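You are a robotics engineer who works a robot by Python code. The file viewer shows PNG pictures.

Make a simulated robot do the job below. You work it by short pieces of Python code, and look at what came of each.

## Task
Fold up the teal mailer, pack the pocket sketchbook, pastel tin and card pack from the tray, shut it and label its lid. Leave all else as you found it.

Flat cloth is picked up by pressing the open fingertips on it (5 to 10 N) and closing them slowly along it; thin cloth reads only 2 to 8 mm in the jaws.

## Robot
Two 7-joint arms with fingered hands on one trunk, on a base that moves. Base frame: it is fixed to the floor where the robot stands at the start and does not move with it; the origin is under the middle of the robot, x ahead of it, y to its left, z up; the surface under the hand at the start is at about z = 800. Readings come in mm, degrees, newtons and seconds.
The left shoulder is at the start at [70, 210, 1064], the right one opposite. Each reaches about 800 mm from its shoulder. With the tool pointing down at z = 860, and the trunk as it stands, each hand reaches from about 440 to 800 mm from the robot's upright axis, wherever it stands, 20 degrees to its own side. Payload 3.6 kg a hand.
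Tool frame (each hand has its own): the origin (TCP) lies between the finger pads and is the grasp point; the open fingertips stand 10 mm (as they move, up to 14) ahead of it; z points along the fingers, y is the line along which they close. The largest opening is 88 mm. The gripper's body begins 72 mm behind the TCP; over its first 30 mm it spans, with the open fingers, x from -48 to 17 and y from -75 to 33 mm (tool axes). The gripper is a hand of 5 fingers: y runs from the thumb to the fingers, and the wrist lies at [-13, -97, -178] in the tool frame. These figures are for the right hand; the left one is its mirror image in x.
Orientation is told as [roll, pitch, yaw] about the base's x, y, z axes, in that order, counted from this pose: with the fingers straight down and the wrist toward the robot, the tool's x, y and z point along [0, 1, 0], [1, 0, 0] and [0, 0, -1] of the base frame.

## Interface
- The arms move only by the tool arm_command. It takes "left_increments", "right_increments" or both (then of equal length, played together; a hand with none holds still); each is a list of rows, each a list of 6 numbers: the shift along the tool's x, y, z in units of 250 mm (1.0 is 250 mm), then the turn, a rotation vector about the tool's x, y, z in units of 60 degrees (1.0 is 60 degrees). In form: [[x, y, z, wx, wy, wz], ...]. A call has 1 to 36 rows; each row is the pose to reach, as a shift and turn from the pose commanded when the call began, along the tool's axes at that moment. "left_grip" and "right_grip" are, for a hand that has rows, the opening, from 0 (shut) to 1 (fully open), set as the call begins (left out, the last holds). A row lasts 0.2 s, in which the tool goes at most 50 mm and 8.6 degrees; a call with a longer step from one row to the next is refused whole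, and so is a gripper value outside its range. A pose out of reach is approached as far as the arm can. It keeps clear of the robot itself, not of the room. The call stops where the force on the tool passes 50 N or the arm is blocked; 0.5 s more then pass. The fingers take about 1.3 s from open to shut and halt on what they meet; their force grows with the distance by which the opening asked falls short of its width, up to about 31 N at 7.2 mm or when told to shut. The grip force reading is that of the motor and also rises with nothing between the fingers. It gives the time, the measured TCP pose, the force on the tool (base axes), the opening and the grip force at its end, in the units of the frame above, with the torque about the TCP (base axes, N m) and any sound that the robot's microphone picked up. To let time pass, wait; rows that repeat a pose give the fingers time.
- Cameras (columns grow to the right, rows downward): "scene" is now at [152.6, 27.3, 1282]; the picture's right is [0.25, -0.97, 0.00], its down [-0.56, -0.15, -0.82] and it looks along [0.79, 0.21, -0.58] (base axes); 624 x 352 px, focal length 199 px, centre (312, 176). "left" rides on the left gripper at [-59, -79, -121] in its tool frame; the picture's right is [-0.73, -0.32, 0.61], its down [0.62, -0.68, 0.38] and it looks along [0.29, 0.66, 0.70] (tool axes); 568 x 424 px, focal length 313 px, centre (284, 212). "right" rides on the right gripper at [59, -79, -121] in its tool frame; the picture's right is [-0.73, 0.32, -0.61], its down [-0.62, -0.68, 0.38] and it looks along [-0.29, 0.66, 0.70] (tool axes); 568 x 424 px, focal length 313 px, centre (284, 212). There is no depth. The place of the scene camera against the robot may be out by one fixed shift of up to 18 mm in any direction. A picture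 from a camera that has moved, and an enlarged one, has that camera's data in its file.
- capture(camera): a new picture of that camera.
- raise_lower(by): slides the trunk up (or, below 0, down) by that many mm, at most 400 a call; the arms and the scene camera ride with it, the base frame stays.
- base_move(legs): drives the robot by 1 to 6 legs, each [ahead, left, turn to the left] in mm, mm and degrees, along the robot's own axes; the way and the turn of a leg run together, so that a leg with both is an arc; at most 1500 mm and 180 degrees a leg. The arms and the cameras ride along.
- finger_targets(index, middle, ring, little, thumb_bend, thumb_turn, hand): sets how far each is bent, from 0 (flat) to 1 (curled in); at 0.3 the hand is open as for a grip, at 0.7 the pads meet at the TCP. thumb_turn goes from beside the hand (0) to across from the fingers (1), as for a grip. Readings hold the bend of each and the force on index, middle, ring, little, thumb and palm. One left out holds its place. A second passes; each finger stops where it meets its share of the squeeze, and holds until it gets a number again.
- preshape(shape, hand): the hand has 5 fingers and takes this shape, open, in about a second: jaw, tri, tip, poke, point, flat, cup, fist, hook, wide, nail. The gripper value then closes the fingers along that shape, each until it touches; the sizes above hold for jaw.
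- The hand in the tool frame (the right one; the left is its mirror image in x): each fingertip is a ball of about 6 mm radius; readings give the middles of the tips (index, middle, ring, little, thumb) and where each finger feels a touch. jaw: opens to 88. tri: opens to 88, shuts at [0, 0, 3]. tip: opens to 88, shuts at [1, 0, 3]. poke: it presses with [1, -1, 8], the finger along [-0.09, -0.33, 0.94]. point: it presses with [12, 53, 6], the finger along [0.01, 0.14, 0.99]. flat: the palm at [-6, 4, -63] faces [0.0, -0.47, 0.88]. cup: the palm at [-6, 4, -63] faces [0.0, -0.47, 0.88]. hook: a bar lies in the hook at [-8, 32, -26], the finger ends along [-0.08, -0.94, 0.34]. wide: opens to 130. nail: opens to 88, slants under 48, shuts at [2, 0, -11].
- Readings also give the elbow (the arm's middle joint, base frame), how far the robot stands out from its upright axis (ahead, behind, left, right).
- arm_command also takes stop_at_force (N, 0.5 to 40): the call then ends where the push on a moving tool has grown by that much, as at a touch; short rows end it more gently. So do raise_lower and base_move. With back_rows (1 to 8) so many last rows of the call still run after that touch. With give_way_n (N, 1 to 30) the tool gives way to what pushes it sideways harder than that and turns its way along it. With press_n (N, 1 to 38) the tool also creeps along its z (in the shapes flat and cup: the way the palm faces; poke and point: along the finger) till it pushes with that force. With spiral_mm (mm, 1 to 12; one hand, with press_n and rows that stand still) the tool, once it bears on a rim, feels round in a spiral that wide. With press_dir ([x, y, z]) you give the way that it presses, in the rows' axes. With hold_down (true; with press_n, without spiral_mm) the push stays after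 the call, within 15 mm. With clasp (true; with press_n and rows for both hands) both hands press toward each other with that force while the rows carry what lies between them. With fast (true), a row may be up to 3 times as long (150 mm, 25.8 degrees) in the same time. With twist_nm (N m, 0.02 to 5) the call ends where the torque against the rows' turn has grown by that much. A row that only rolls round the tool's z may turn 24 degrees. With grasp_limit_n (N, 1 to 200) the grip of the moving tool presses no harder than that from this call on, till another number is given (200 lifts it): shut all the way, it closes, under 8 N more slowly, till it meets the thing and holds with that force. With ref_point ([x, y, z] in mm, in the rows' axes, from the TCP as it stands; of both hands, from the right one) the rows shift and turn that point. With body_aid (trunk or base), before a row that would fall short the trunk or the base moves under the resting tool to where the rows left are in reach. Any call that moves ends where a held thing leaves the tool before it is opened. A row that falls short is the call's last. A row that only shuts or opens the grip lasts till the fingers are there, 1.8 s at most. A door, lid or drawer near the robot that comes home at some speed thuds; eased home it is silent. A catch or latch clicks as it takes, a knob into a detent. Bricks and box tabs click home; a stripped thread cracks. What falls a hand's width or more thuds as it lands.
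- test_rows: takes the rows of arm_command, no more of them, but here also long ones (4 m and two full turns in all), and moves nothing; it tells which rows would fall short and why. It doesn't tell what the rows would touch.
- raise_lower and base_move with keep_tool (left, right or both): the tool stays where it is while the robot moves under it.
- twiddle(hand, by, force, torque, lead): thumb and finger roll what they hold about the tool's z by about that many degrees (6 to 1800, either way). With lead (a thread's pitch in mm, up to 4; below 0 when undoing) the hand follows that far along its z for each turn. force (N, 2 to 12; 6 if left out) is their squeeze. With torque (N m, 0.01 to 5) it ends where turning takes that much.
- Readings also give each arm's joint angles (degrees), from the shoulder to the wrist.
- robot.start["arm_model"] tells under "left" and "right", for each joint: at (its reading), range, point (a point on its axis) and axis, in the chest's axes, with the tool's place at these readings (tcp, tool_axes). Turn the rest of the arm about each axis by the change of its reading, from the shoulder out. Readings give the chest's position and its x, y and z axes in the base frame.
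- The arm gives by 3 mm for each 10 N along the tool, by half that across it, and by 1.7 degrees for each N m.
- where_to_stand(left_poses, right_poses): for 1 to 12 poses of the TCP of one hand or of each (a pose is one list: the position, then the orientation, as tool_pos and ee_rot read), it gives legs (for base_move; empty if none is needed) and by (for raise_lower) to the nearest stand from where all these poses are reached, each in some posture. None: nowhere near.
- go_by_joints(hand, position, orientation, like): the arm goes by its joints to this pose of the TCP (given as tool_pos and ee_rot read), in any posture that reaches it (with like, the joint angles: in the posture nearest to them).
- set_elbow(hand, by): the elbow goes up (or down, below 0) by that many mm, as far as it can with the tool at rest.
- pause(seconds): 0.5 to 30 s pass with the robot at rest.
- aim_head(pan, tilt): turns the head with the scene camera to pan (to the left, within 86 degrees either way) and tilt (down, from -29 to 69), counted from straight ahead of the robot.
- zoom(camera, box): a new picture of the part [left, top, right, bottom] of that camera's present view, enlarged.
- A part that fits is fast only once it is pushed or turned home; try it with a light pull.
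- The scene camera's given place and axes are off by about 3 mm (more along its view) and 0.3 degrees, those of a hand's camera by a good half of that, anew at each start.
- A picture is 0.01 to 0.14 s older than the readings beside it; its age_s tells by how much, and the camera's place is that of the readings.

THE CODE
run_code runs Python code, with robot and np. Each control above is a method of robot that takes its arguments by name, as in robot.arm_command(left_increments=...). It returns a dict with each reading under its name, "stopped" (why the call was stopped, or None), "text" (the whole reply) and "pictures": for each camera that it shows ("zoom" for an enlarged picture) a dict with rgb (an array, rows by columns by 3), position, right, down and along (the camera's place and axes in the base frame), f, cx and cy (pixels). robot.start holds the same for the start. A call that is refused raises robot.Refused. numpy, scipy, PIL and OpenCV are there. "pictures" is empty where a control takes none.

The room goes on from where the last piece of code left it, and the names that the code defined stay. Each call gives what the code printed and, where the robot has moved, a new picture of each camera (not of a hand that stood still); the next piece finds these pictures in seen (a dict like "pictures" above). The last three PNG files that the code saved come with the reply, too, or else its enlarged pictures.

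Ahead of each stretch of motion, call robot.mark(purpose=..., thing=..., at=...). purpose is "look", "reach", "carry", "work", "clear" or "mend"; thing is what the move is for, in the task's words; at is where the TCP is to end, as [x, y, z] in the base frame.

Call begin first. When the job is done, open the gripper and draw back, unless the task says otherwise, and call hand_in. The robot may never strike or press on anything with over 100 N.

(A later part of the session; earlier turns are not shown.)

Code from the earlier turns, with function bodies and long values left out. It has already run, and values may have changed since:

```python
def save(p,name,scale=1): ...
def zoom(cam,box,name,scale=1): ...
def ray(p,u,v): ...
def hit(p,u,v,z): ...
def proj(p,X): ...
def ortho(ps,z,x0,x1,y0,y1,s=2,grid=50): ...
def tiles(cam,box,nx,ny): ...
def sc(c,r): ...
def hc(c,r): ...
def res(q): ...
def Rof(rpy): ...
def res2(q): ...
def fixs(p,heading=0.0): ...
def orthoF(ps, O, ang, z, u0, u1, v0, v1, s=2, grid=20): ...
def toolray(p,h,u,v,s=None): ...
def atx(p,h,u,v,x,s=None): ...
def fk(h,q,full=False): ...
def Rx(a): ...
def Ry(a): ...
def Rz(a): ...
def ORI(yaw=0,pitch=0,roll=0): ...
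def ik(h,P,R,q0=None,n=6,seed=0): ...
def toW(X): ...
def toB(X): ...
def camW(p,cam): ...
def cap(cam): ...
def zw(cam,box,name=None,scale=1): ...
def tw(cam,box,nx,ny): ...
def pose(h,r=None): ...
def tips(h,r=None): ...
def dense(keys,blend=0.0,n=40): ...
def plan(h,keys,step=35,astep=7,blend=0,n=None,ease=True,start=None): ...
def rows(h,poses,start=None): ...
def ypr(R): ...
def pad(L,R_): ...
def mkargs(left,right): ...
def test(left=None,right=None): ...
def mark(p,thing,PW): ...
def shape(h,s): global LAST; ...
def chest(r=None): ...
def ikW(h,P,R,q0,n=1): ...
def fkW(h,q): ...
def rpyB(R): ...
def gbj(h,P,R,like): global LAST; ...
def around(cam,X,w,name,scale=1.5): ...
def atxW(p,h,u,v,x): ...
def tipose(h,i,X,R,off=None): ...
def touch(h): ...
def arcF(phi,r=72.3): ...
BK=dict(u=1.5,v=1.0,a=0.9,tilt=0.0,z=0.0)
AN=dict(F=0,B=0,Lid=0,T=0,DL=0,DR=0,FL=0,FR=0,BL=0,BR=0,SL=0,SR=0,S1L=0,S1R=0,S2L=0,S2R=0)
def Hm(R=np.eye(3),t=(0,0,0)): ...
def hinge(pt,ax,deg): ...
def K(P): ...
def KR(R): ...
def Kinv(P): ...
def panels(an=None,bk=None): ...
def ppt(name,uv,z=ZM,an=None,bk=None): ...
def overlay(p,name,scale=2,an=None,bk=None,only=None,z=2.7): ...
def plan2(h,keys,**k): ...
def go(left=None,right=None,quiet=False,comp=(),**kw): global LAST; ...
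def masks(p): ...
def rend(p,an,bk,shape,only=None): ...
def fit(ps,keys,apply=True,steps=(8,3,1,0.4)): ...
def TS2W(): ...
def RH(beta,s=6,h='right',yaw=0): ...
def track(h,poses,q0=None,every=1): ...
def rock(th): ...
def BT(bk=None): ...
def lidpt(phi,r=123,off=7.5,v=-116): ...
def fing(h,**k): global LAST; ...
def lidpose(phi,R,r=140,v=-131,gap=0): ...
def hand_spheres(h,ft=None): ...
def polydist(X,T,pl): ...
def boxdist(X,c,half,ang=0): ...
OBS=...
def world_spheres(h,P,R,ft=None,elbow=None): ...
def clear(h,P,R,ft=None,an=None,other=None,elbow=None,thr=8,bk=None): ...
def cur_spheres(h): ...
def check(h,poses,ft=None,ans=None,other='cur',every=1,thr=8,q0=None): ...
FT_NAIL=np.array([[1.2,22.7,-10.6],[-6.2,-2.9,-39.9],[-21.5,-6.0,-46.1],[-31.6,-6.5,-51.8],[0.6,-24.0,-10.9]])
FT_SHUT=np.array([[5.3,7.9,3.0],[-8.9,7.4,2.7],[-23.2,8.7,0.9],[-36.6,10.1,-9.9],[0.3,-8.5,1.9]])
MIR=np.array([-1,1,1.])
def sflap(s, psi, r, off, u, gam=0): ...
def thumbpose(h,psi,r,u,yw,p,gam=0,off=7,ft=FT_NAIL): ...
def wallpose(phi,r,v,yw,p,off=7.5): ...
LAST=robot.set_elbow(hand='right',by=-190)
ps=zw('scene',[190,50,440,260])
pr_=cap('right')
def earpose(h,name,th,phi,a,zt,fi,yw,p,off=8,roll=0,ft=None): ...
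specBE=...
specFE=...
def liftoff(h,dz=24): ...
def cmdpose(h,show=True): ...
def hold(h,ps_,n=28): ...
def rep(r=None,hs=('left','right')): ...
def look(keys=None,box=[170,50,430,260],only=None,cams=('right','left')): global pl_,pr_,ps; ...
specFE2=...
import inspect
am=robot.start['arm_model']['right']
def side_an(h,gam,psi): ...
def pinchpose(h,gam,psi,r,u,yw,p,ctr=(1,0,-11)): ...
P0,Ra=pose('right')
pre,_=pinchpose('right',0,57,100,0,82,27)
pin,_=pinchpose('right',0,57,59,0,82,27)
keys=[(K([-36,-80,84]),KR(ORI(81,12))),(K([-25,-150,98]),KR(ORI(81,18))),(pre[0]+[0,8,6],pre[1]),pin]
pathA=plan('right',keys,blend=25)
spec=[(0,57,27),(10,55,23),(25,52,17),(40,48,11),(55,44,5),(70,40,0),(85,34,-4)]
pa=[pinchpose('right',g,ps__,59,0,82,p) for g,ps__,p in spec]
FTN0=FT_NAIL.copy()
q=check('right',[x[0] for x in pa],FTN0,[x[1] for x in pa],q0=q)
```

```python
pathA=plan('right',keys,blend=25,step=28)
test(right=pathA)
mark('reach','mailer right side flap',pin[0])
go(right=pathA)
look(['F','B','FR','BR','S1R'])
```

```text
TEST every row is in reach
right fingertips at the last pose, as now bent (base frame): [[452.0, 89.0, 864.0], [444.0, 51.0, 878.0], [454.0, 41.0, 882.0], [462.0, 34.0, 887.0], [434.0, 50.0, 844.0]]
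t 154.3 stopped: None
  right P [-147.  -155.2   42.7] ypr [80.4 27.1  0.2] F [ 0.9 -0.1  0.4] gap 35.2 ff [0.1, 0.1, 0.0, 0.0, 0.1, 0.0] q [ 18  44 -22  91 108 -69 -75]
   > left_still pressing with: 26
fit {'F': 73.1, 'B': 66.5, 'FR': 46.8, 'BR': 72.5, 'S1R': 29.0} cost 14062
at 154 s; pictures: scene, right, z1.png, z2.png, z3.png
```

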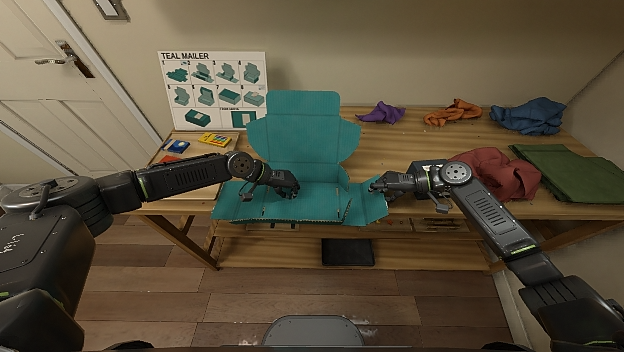

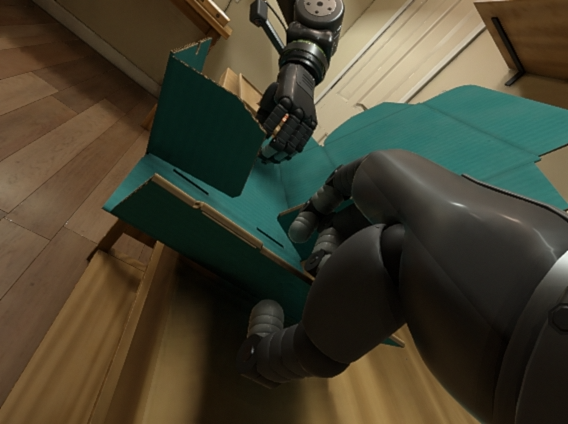

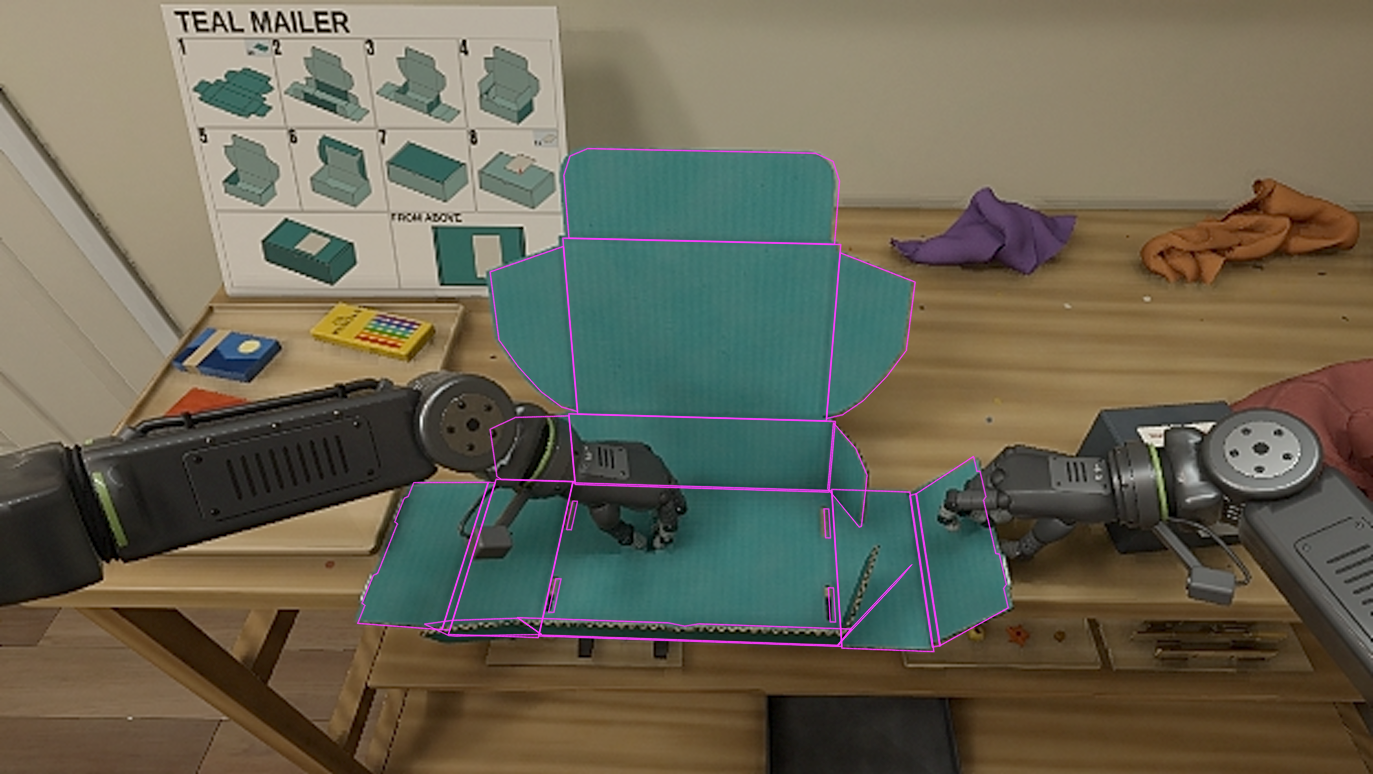

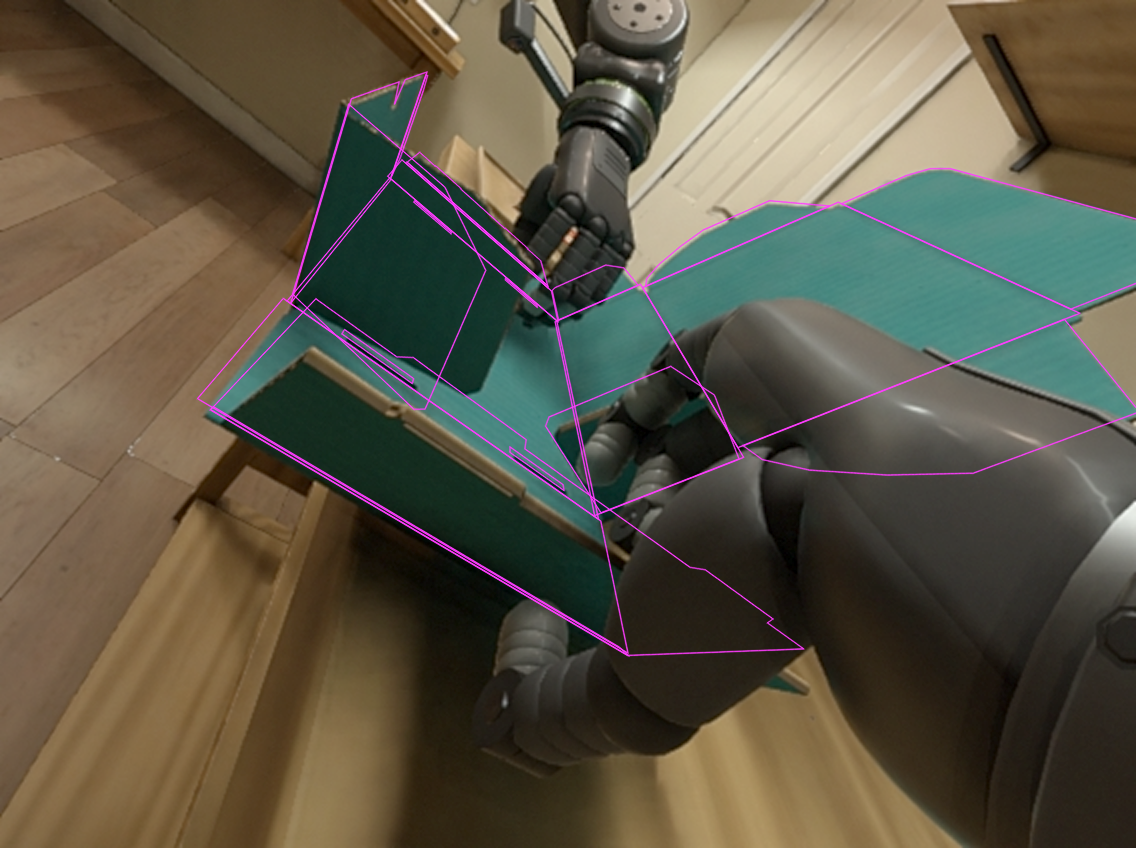

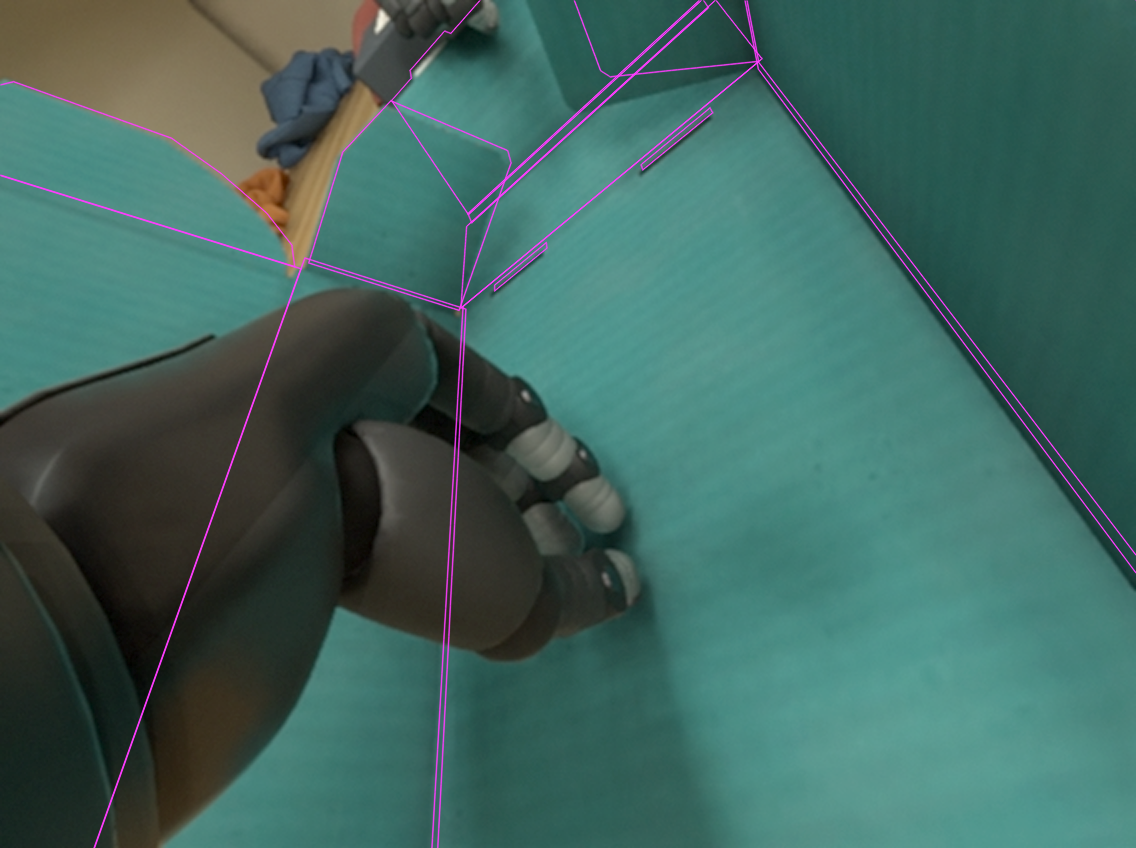

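```python
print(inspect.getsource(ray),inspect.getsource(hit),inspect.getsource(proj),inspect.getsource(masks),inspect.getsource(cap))
AN.update(FR=70,F=76)
def hitK(p,px,axis,val):
    o,d=ray(p,*px);o=Kinv(o);d=d@BT()[:3,:3];t=(val-o[axis])/d[axis];return (o+t*d).round(1)
print(hitK(pr_,(310/2,350/2),0,-73.5),ppt('S2R',(-73.5,-273)).round(1),Kinv(ppt('S2R',(-73.5,-273))).round(1))
print(hitK(pr_,(805/2,688/2),0,73.5),Kinv(ppt('S2R',(73.5,-273))).round(1))
print(hitK(pr_,(207/2,412/2),0,-80.5),Kinv(ppt('SR',(-80.5,-196))).round(1))
print(Kinv(tips('right')).round(1))
save(pr_['rgb'],'z1.png',2) if False else None
```

```text
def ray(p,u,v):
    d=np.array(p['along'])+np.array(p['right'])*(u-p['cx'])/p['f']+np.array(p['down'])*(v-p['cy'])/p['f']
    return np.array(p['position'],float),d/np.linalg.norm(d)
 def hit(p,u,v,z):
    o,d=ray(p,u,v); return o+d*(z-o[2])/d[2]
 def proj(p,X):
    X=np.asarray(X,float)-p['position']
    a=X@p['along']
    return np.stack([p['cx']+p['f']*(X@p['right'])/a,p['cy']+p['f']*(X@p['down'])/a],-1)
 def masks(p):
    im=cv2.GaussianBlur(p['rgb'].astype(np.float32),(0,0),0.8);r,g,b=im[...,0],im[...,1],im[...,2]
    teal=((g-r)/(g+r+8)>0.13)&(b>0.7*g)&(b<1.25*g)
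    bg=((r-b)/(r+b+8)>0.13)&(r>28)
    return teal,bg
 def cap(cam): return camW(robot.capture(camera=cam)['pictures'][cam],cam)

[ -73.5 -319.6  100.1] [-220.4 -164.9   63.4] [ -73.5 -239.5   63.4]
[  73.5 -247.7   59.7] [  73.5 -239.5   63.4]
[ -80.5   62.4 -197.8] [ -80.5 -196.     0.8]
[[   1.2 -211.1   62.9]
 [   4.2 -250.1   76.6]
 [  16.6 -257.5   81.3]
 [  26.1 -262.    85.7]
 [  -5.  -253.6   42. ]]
at 154 s; pictures: none, as the robot has not moved
```

```python
for psi in (48,51,54,57):
    an,_=side_an('right',0,psi)
    print(psi,[(proj(pr_,ppt('S2R',c,1.35,an))*2).round(0) for c in [(-73.5,-273),(73.5,-273),(-55,-276),(-28,-276),(-76.5,-202.5)]],[(proj(ps,ppt('S2R',c,1.35,an))*2.2).round(0) for c in [(-73.5,-273),(73.5,-273)]])
around('scene',K([-20,-225,40]),70,'z1.png')
AN.update(S1R=25.5,S2R=25.5);overlay(pr_,'z2.png',2,only=['S2R','SR','FR','F'])
```

```text
48 [array([272., 357.]), array([797., 699.]), array([376., 419.]), array([499., 500.]), array([207., 414.])] [array([1020.,  613.]), array([984., 463.])]
51 [array([286., 338.]), array([800., 685.]), array([388., 400.]), array([509., 481.]), array([207., 414.])] [array([1017.,  612.]), array([981., 461.])]
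54 [array([299., 321.]), array([803., 670.]), array([400., 381.]), array([517., 463.]), array([208., 413.])] [array([1014.,  610.]), array([978., 459.])]
57 [array([311., 305.]), array([805., 655.]), array([410., 364.]), array([524., 446.]), array([208., 413.])] [array([1010.,  608.]), array([975., 457.])]
at 154 s; pictures: z1.png, z2.png
```

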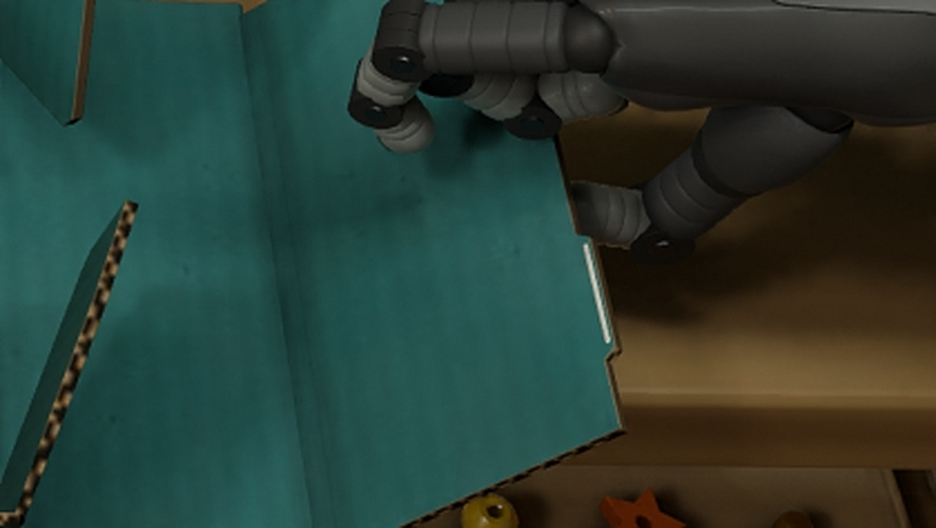

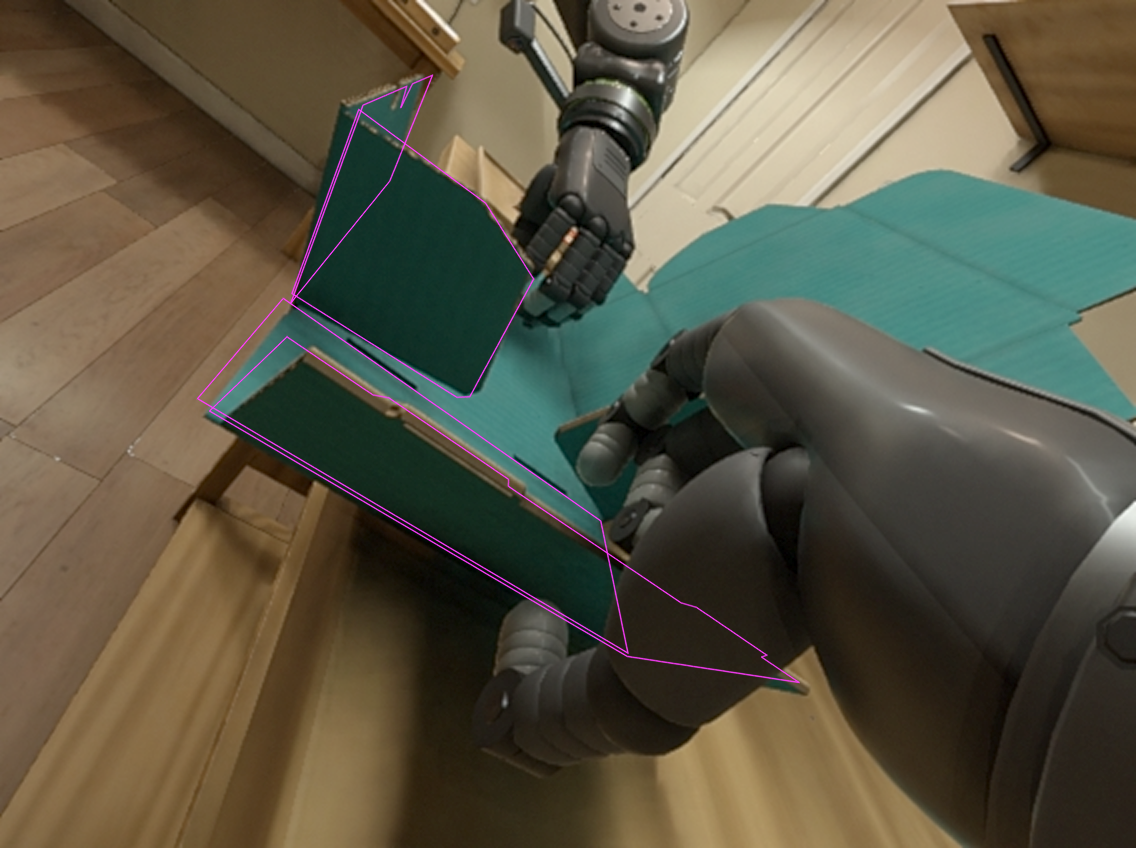

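```python
mark('work','mailer right side wall',pa[-1][0][0])
go(right=[pose('right')],right_grip=0.0,grasp_limit_n=200)
print(LAST['right_touch'] if 'right_touch' in LAST else '')
print(Kinv(tips('right')).round(1))
spec=[(0,56,27),(10,55,23),(25,52,17),(40,48,11)]
pa1=[pinchpose('right',g,ps__,59,-2,81,p) for g,ps__,p in spec]
r1=plan('right',[x[0] for x in pa1[1:]],step=10,astep=4)
print(len(r1))
if LAST['right_finger forces'][0]>3:
    test(right=r1);go(right=r1);AN.update(SR=40,S1R=24,S2R=24);look()
```

```text
t 156.7 stopped: None
  right P [-145.5 -154.8   43.3] ypr [80.5 27.5  0. ] F [-0.1  3.1  1.4] gap 0.0 ff [29.1, 0.1, 0.0, 0.0, 26.5, 0.1] q [ 18  44 -22  91 108 -69 -75]
   > left_still pressing with: 26
[[-0.1, 0.4, -5.3], None, None, None, [2.4, -4.7, -12.3]]
[[  -2.2 -228.2   55. ]
 [   5.2 -251.2   82.7]
 [  17.5 -259.    85.5]
 [  25.9 -262.5   90.8]
 [  -2.3 -238.6   48.9]]
9
TEST every row is in reach
right fingertips at the last pose, as now bent (base frame): [[455.0, 121.0, 914.0], [459.0, 105.0, 947.0], [469.0, 95.0, 952.0], [477.0, 91.0, 957.0], [451.0, 110.0, 912.0]]
t 159.1 stopped: None
  right P [-147.3 -109.9   99.6] ypr [79.6 10.9  0. ] F [ 1.   1.2 -2.4] gap 0.0 ff [24.5, 0.0, 0.0, 0.0, 23.9, 0.0] q [ 35  48 -37 106  91 -68 -44]
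   > left_still pressing with: 26
at 159 s; pictures: scene, right, z1.png, z2.png, z3.png
```

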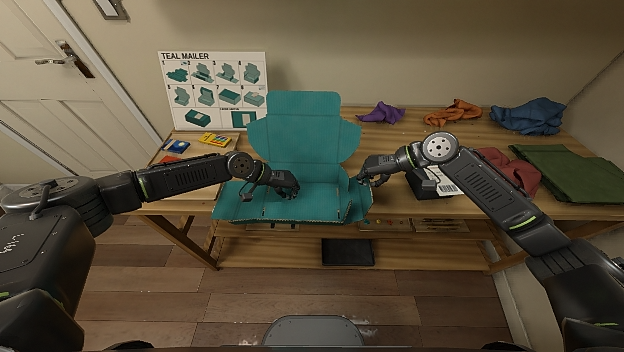

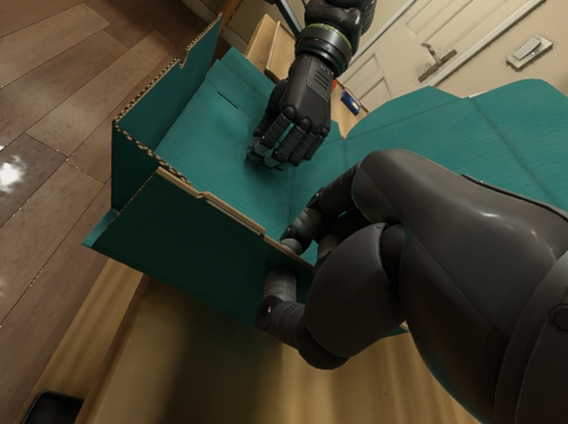

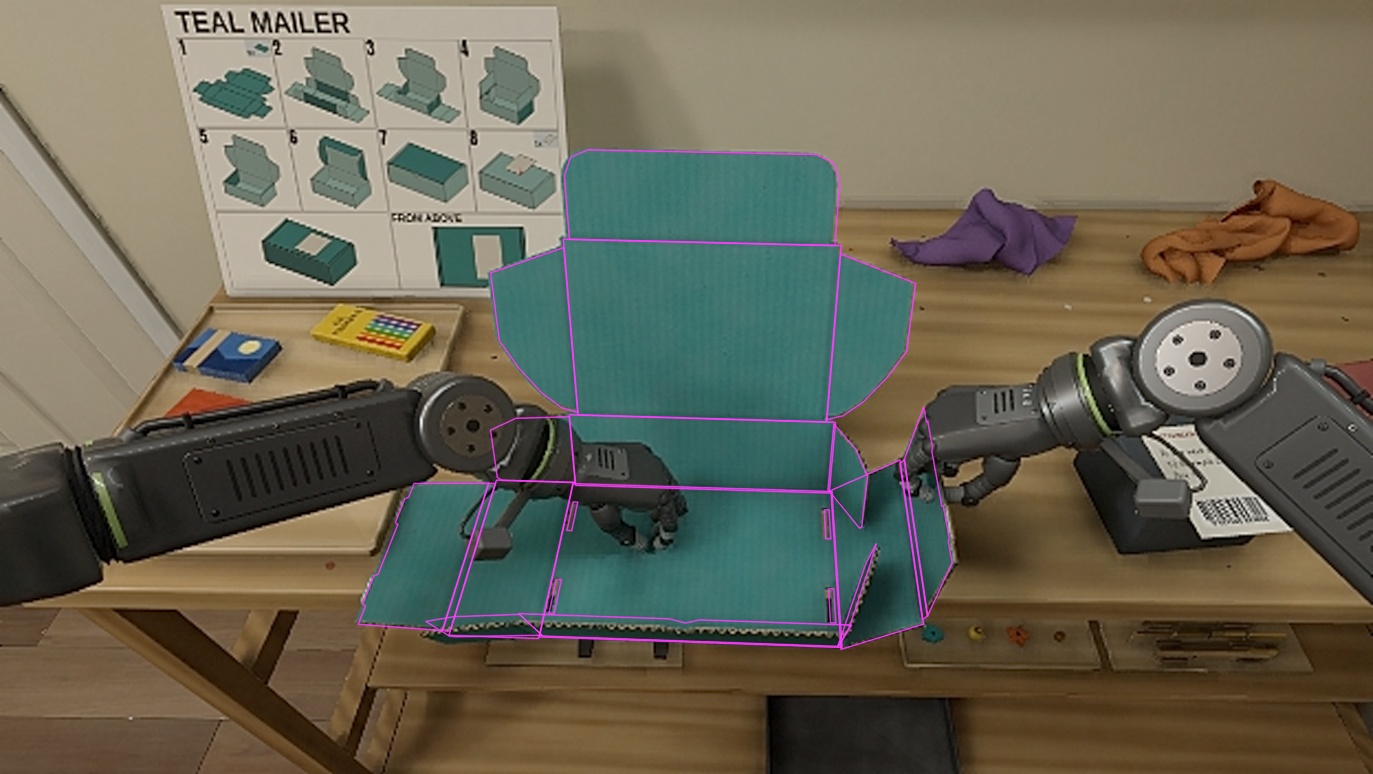

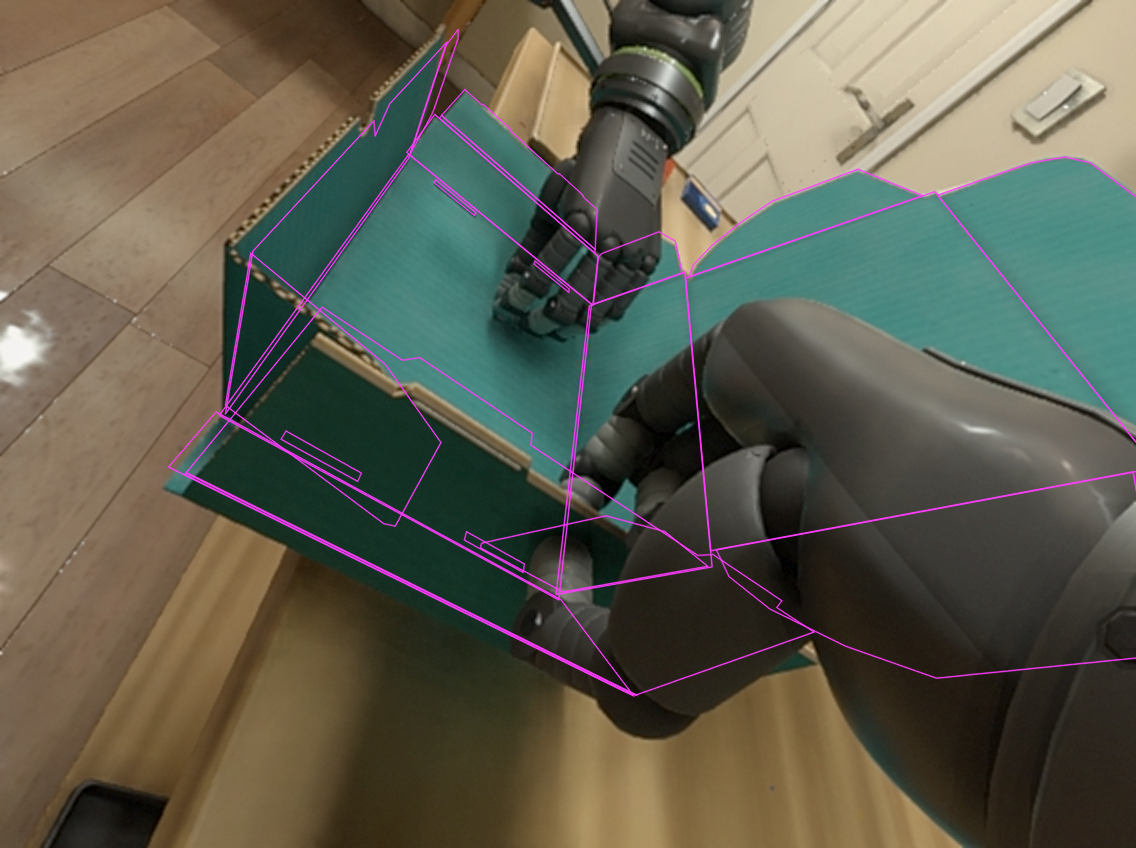

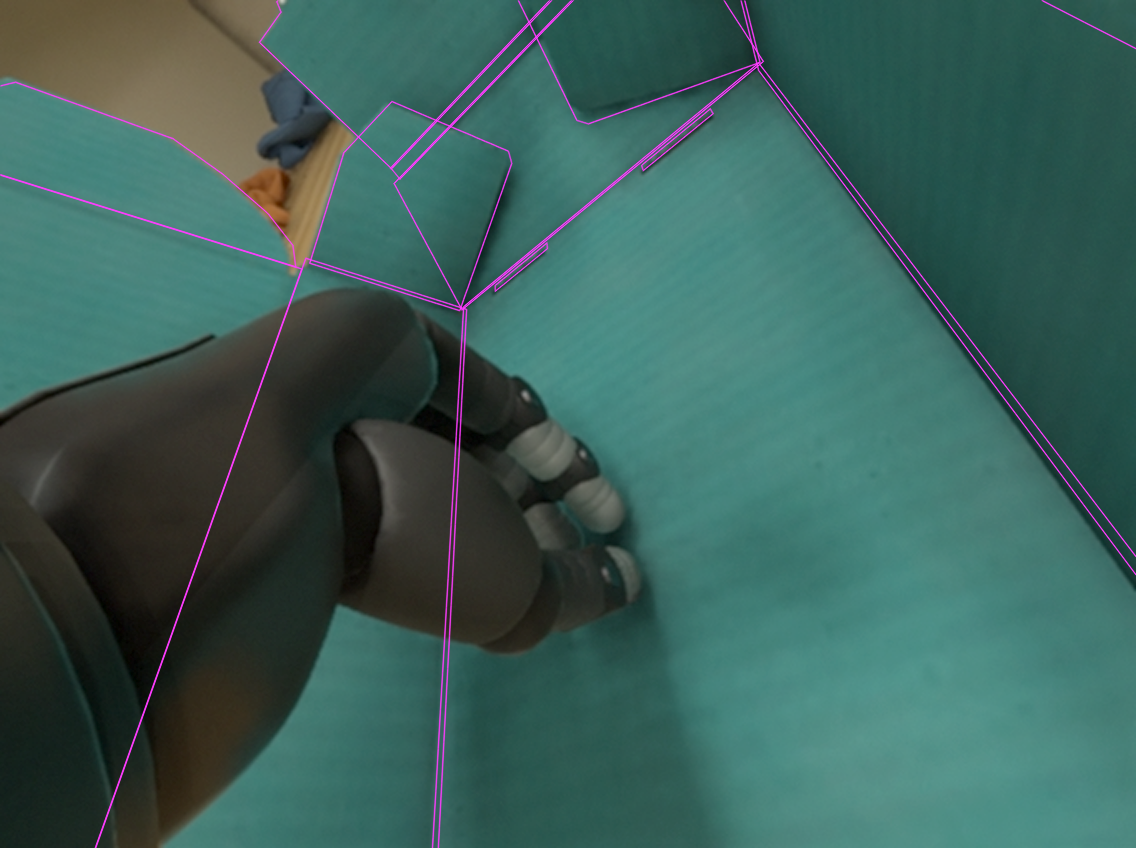

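```python
AN.update(F=73)
spec=[(55,44,6),(70,39,2),(83,34,-1),(93,30,-3)]
pa2=[pinchpose('right',g,ps__,58,-3,80,p) for g,ps__,p in spec]
r2=plan('right',[x[0] for x in pa2],step=12,astep=4)
r2+= [r2[-1]]*3
q=check('right',[x[0] for x in pa2],None,[x[1] for x in pa2])
t=test(right=r2)
if 'every row' in t['text']:
    go(right=r2,stop_at_force=None) if False else go(right=r2)
    AN.update(SR=92,S1R=15,S2R=15,FR=90,BR=90);look(['F','B'])
```

```text
0 [-147.  -83.  114.] q [ 66  54 -76 107  99 -52 -35]  ['S2R-tip0 -4', 'S2R-tip4 1', 'S2R-f0 6']
1 [-146.  -56.  121.] q [ 76  49 -86 107  96 -51 -26]  ['S2R-tip0 -4', 'S2R-tip4 1', 'S2R-f0 5']
2 [-145.  -32.  121.] q [ 80  44 -90 106  94 -51 -20]  ['S2R-tip0 -4', 'S2R-tip4 0', 'S2R-f0 4']
3 [-145.  -13.  119.] q [ 82  40 -92 105  92 -52 -17]  ['S2R-tip0 -4', 'S2R-tip4 0', 'S2R-f0 3']
TEST every row is in reach
right fingertips at the last pose, as now bent (base frame): [[483.0, 216.0, 930.0], [491.0, 209.0, 971.0], [502.0, 201.0, 977.0], [511.0, 197.0, 981.0], [480.0, 205.0, 934.0]]
t 161.9 stopped: None
  right P [-143.9  -13.1  120.7] ypr [78.4 -3.5  0. ] F [-0.7 -4.5 -4.6] gap 0.0 ff [27.6, 0.0, 0.1, 0.0, 29.9, 0.0] q [ 62  37 -65 105  80 -70 -17]
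   > left_still pressing with: 26
fit {'F': 71.3, 'B': 66.9} cost 15566
at 162 s; pictures: scene, right, left, z1.png, z2.png, z3.png
```

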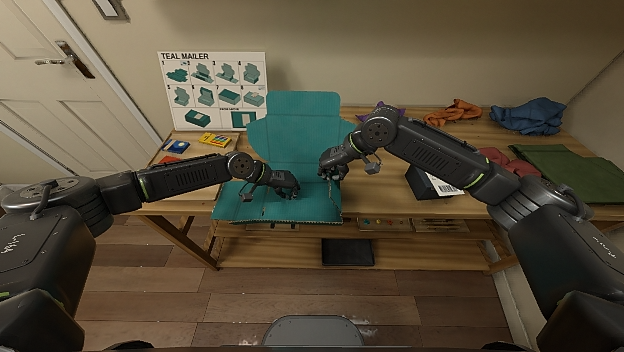

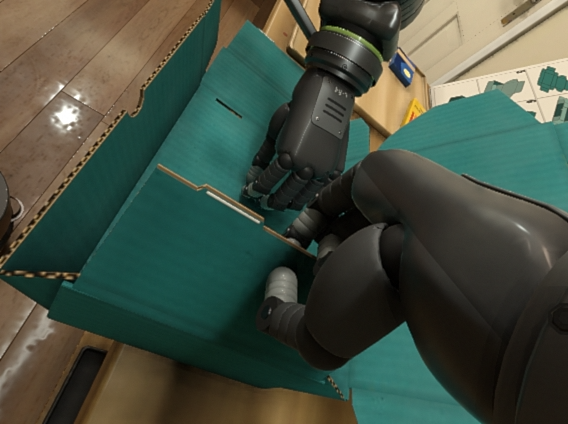

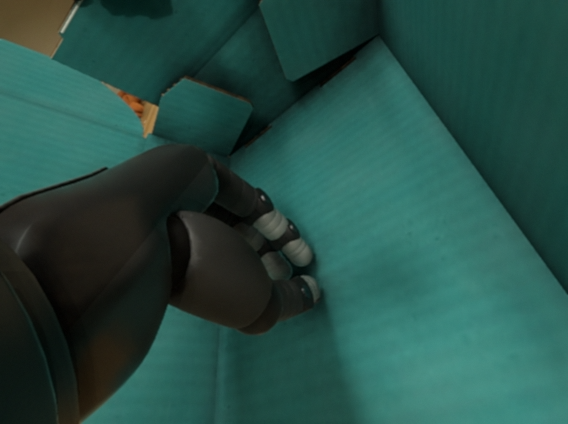

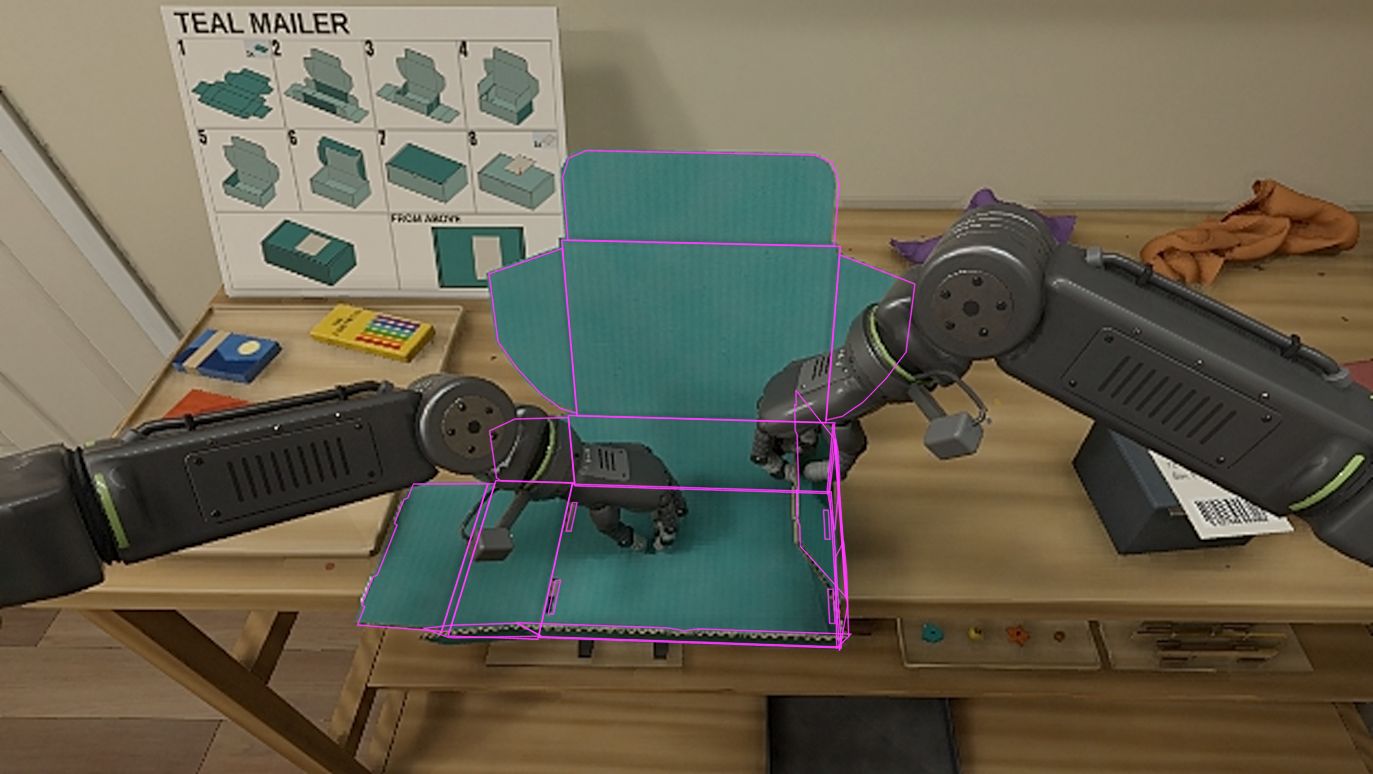

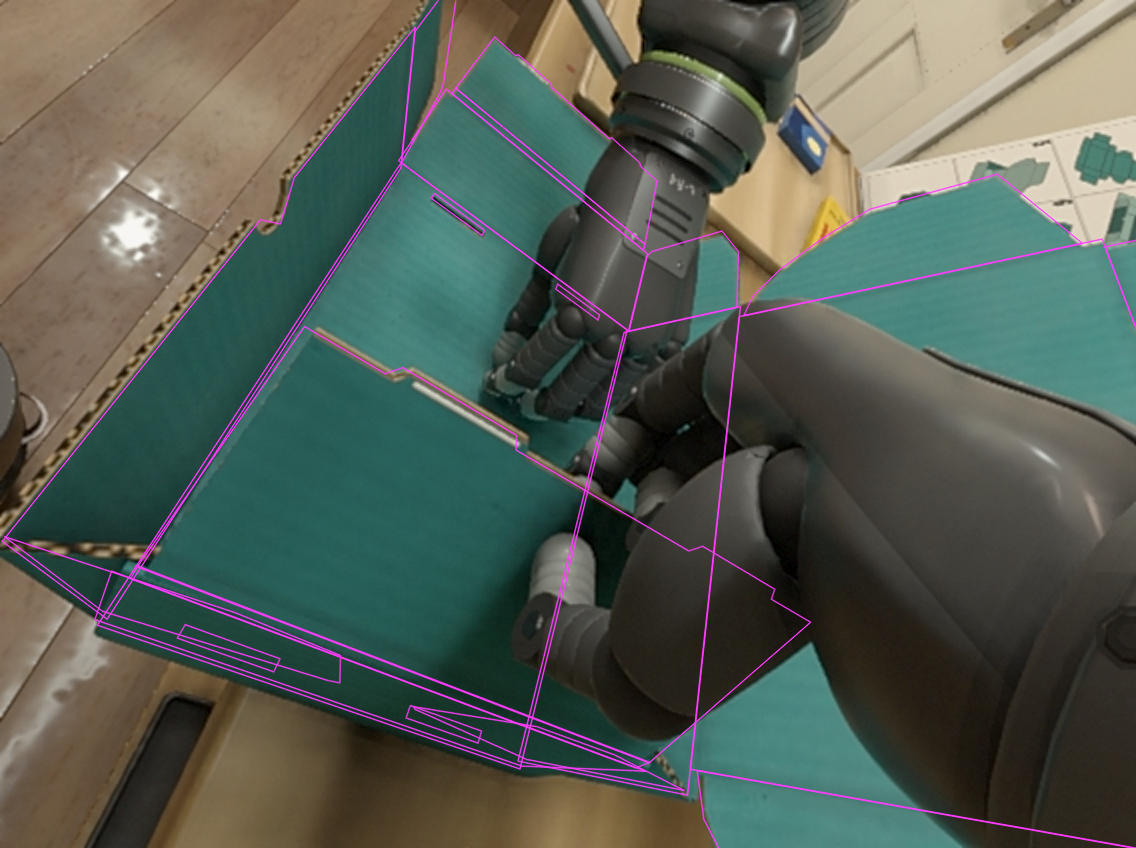

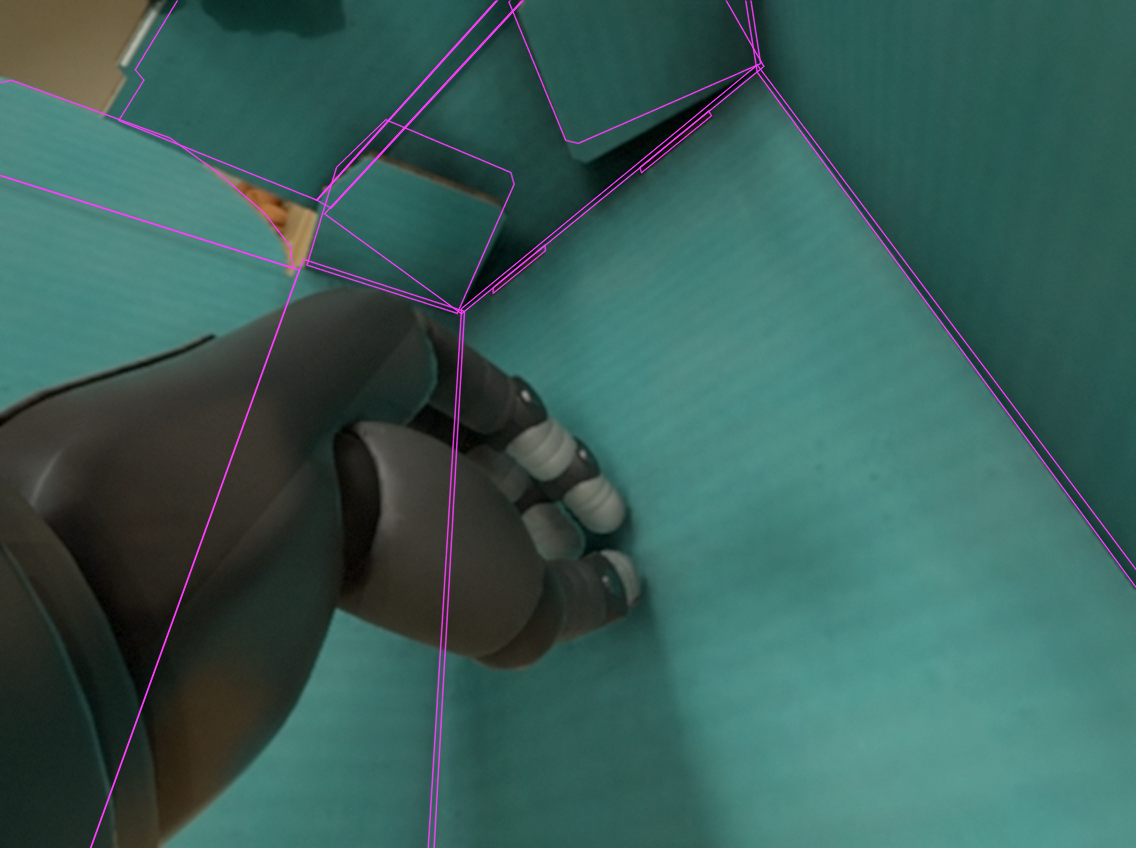

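```python
def FTJ(g):
    y=6.5+43.5*g;z=3+16*g*(1-g)-g
    return np.array([[5,y-0.5,z],[-9,y,z],[-23,y,z-3],[-36,y+1,z-15],[0,-y,z-1]],float)
def rollpose(h,gam,r,g,yw,p,u=-8,off=8.1):
    s=-1 if h=='right' else 1;an,n=side_an(h,gam,60)
    X=ppt('S'+n,(u,s*(122.5+r)),1.35-off,an);R=KR(ORI(-s*yw,p));ft=FTJ(g)*(MIR if h=='left' else 1)
    return (X-R@ft[4],R)
def flapstate(h,ps_,g,gam,i=1):
    # flap direction D and contact radius when fingertip i rests on it
    s=-1 if h=='right' else 1;ft=FTJ(g)*(MIR if h=='left' else 1);F=Kinv(ps_[0]+ps_[1]@ft[i])
    for psi in np.arange(0,200,0.5):
        an,n=side_an(h,gam,psi);T=panels(an)['S2'+n][0];L=T[:3,:3].T@(K(F)-T[:3,3])
        if L[2]<1.35-7.4 and s*L[1]>202.5: return F.round(0),psi,gam+psi,round(s*L[1]-202.5),an
    return F.round(0),None,None,None,AN
for yw in (70,80):
  q=None
  for gam,r,g,p in [(52,62,.68,48),(67,63,.68,48),(83,64,.68,48),(86,56,.68,36),(87,48,.62,27),(88,40,.48,15),(89,36,.28,5),(90,35,.1,0)]:
    x=rollpose('right',gam,r,g,yw if p>30 else 82,p,u=-14);fs=flapstate('right',x,g,gam);print(gam,fs[:4]);q=check('right',[x],FTJ(g),[fs[4]],q0=q,thr=4)
```

```text
52 (array([  11., -124.,   98.]), np.float64(98.5), np.float64(150.5), 53)
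0 [-152.  -75.   75.] q [  9  41 -24 102 122 -43 -82]  ['SR-tip4 -0', 'SR-th 0', 'S2R-tip0 -2', 'S2R-tip1 0']
67 (array([  11., -112.,  109.]), np.float64(79.5), np.float64(146.5), 50)
0 [-151.  -62.   86.] q [  7  34 -17 104 110 -48 -73]  ['SR-tip4 -0', 'SR-th 3', 'S2R-tip0 -3', 'S2R-tip1 0']
83 (array([ 11., -95., 117.]), np.float64(58.5), np.float64(141.5), 49)
0 [-151.  -46.   94.] q [  8  34 -19 106 107 -46 -70]  ['SR-tip4 -0', 'S2R-tip0 -3', 'S2R-tip1 0']
86 (array([ 15., -82.,  98.]), np.float64(80.0), np.float64(166.0), 45)
0 [-149.  -37.   82.] q [ 18  41 -32 108  95 -41 -53]  ['SR-tip4 -0', 'S2R-tip0 -1', 'S2R-tip1 1']
87 (array([  3., -75.,  78.]), np.float64(103.0), np.float64(190.0), 46)
0 [-154.  -33.   69.] q [ 35  46 -51 102 104 -46 -57]  ['SR-tip4 -0', 'SR-th 4', 'S2R-tip1 0', 'S2R-tip0 0', 'S2R-tip2 2']
88 (array([  2., -81.,  54.]), np.float64(133.0), np.float64(221.0), 44)
0 [-154.  -34.   53.] q [ 50  47 -68 103  96 -44 -44]  ['FR-tip4 4', 'SR-tip4 -0', 'SR-th 4', 'S2R-tip1 1', 'S2R-tip2 1', 'S2R-tip0 1']
89 (array([  0., -96.,  39.]), np.float64(160.5), np.float64(249.5), 42)
0 [-155.  -40.   44.] q [ 60  46 -79 103  89 -47 -33]  ['FR-tip4 3', 'SR-tip4 -0', 'S2R-tip2 -1', 'S2R-tip1 1', 'S2R-tip0 2']
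90 (array([  -2., -110.,   35.]), np.float64(183.0), np.float64(273.0), 39)
0 [-156.  -47.   40.] q [ 65  45 -84 103  87 -48 -29]  ['FR-tip4 2', 'FR-tip0 4', 'BR-tip3 -0', 'BR-tip2 1', 'BR-f3 2', 'SR-tip4 -0', 'SR-tip3 2', 'SR-tip2 3', 'S2R-tip3 -3', 'S2R-f3 -2', 'S2R-tip2 -2']
52 (array([   3., -120.,   98.]), np.float64(100.5), np.float64(152.5), 56)
0 [-155.  -74.   75.] q [ 14  39 -24  95 123 -57 -84]  ['SR-tip4 -0', 'SR-th 0', 'S2R-tip0 -1', 'S2R-tip1 0']
67 (array([   3., -108.,  109.]), np.float64(82.0), np.float64(149.0), 53)
0 [-155.  -61.   86.] q [ 15  38 -24  97 121 -56 -80]  ['SR-tip4 -0', 'SR-th 3', 'S2R-tip0 -1', 'S2R-tip1 1']
83 (array([  3., -92., 117.]), np.float64(61.0), np.float64(144.0), 52)
0 [-154.  -45.   94.] q [ 16  36 -25  99 118 -54 -78]  ['SR-tip4 -0', 'S2R-tip0 -1', 'S2R-tip1 1']
86 (array([  5., -78.,  98.]), np.float64(81.0), np.float64(167.0), 49)
0 [-153.  -36.   82.] q [ 25  42 -37 102 108 -48 -65]  ['SR-tip4 -0', 'S2R-tip0 -0', 'S2R-tip1 0', 'S2R-tip2 4']
87 (array([  3., -75.,  78.]), np.float64(103.0), np.float64(190.0), 46)
0 [-154.  -33.   69.] q [ 35  46 -51 102 104 -46 -57]  ['SR-tip4 -0', 'SR-th 4', 'S2R-tip1 0', 'S2R-tip0 0', 'S2R-tip2 2']
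88 (array([  2., -81.,  54.]), np.float64(133.0), np.float64(221.0), 44)
0 [-154.  -34.   53.] q [ 50  47 -68 103  96 -44 -44]  ['FR-tip4 4', 'SR-tip4 -0', 'SR-th 4', 'S2R-tip1 1', 'S2R-tip2 1', 'S2R-tip0 1']
89 (array([  0., -96.,  39.]), np.float64(160.5), np.float64(249.5), 42)
0 [-155.  -40.   44.] q [ 60  46 -79 103  89 -47 -33]  ['FR-tip4 3', 'SR-tip4 -0', 'S2R-tip2 -1', 'S2R-tip1 1', 'S2R-tip0 2']
90 (array([  -2., -110.,   35.]), np.float64(183.0), np.float64(273.0), 39)
0 [-156.  -47.   40.] q [ 65  45 -84 103  87 -48 -29]  ['FR-tip4 2', 'FR-tip0 4', 'BR-tip3 -0', 'BR-tip2 1', 'BR-f3 2', 'SR-tip4 -0', 'SR-tip3 2', 'SR-tip2 3', 'S2R-tip3 -3', 'S2R-f3 -2', 'S2R-tip2 -2']
at 162 s; pictures: none, as the robot has not moved
```

```python
x52=rollpose('right',52,62,.68,80,48,u=-14)
stB=(K([-14,-228,97]),KR(ORI(80,46)))
keys=[(K([-2,-112,128]),KR(ORI(79,0))),(K([-4,-145,146]),KR(ORI(79,8))),(K([-8,-190,150]),KR(ORI(80,24))),(K([-12,-225,122]),KR(ORI(80,38))),stB]
pB=plan('right',keys,blend=20,step=30)
anr,_=side_an('right',52,48);anr.update(FR=78,BR=78)
q=check('right',pB,FT_NAIL,[anr]*len(pB));print(clear('right',*stB,FTJ(1),anr,thr=20))
t=test(right=pB)
if 'every row' in t['text']:
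    mark('reach','mailer right side flap',stB[0])
    go(right=pB,right_grip=0.4)
    AN.update(anr);look(['SR','S1R'])
```

```text
0 [-145.  -28.  125.] q [ 82  44 -91 106  93 -52 -18]  []
1 [-147.  -54.  136.] q [ 77  50 -85 109  97 -50 -24]  ['S2R-tip4 5']
2 [-149.  -78.  146.] q [ 70  56 -76 110 102 -49 -34]  []
3 [-151.  -97.  148.] q [ 58  60 -64 110 109 -49 -44]  []
4 [-153. -115.  148.] q [ 44  61 -50 108 115 -51 -54]  []
5 [-156. -132.  138.] q [ 30  59 -35 105 120 -54 -64]  []
6 [-158. -147.  124.] q [ 20  56 -25 101 125 -58 -73]  []
7 [-160. -154.  106.] q [ 14  51 -20  96 130 -62 -82]  []
8 [-161. -155.   97.] q [ 12  49 -19  93 132 -63 -86]  []
[]
TEST every row is in reach
right fingertips at the last pose, as now bent (base frame): [[427.0, 76.0, 906.0], [422.0, 42.0, 930.0], [433.0, 31.0, 933.0], [439.0, 24.0, 935.0], [424.0, 66.0, 900.0]]
t 164.4 stopped: None
  right P [-161.9 -155.7   97.3] ypr [78.  46.4  0.1] F [1.  0.1 0.6] gap 35.1 ff [0.0, 0.0, 0.0, 0.0, 0.0, 0.0] q [ 18  57 -31  93 144 -57 -94]
   > left_still pressing with: 26
fit {'SR': 46.4, 'S1R': 23.8} cost 14341
at 164 s; pictures: scene, right, z1.png, z2.png, z3.png
```

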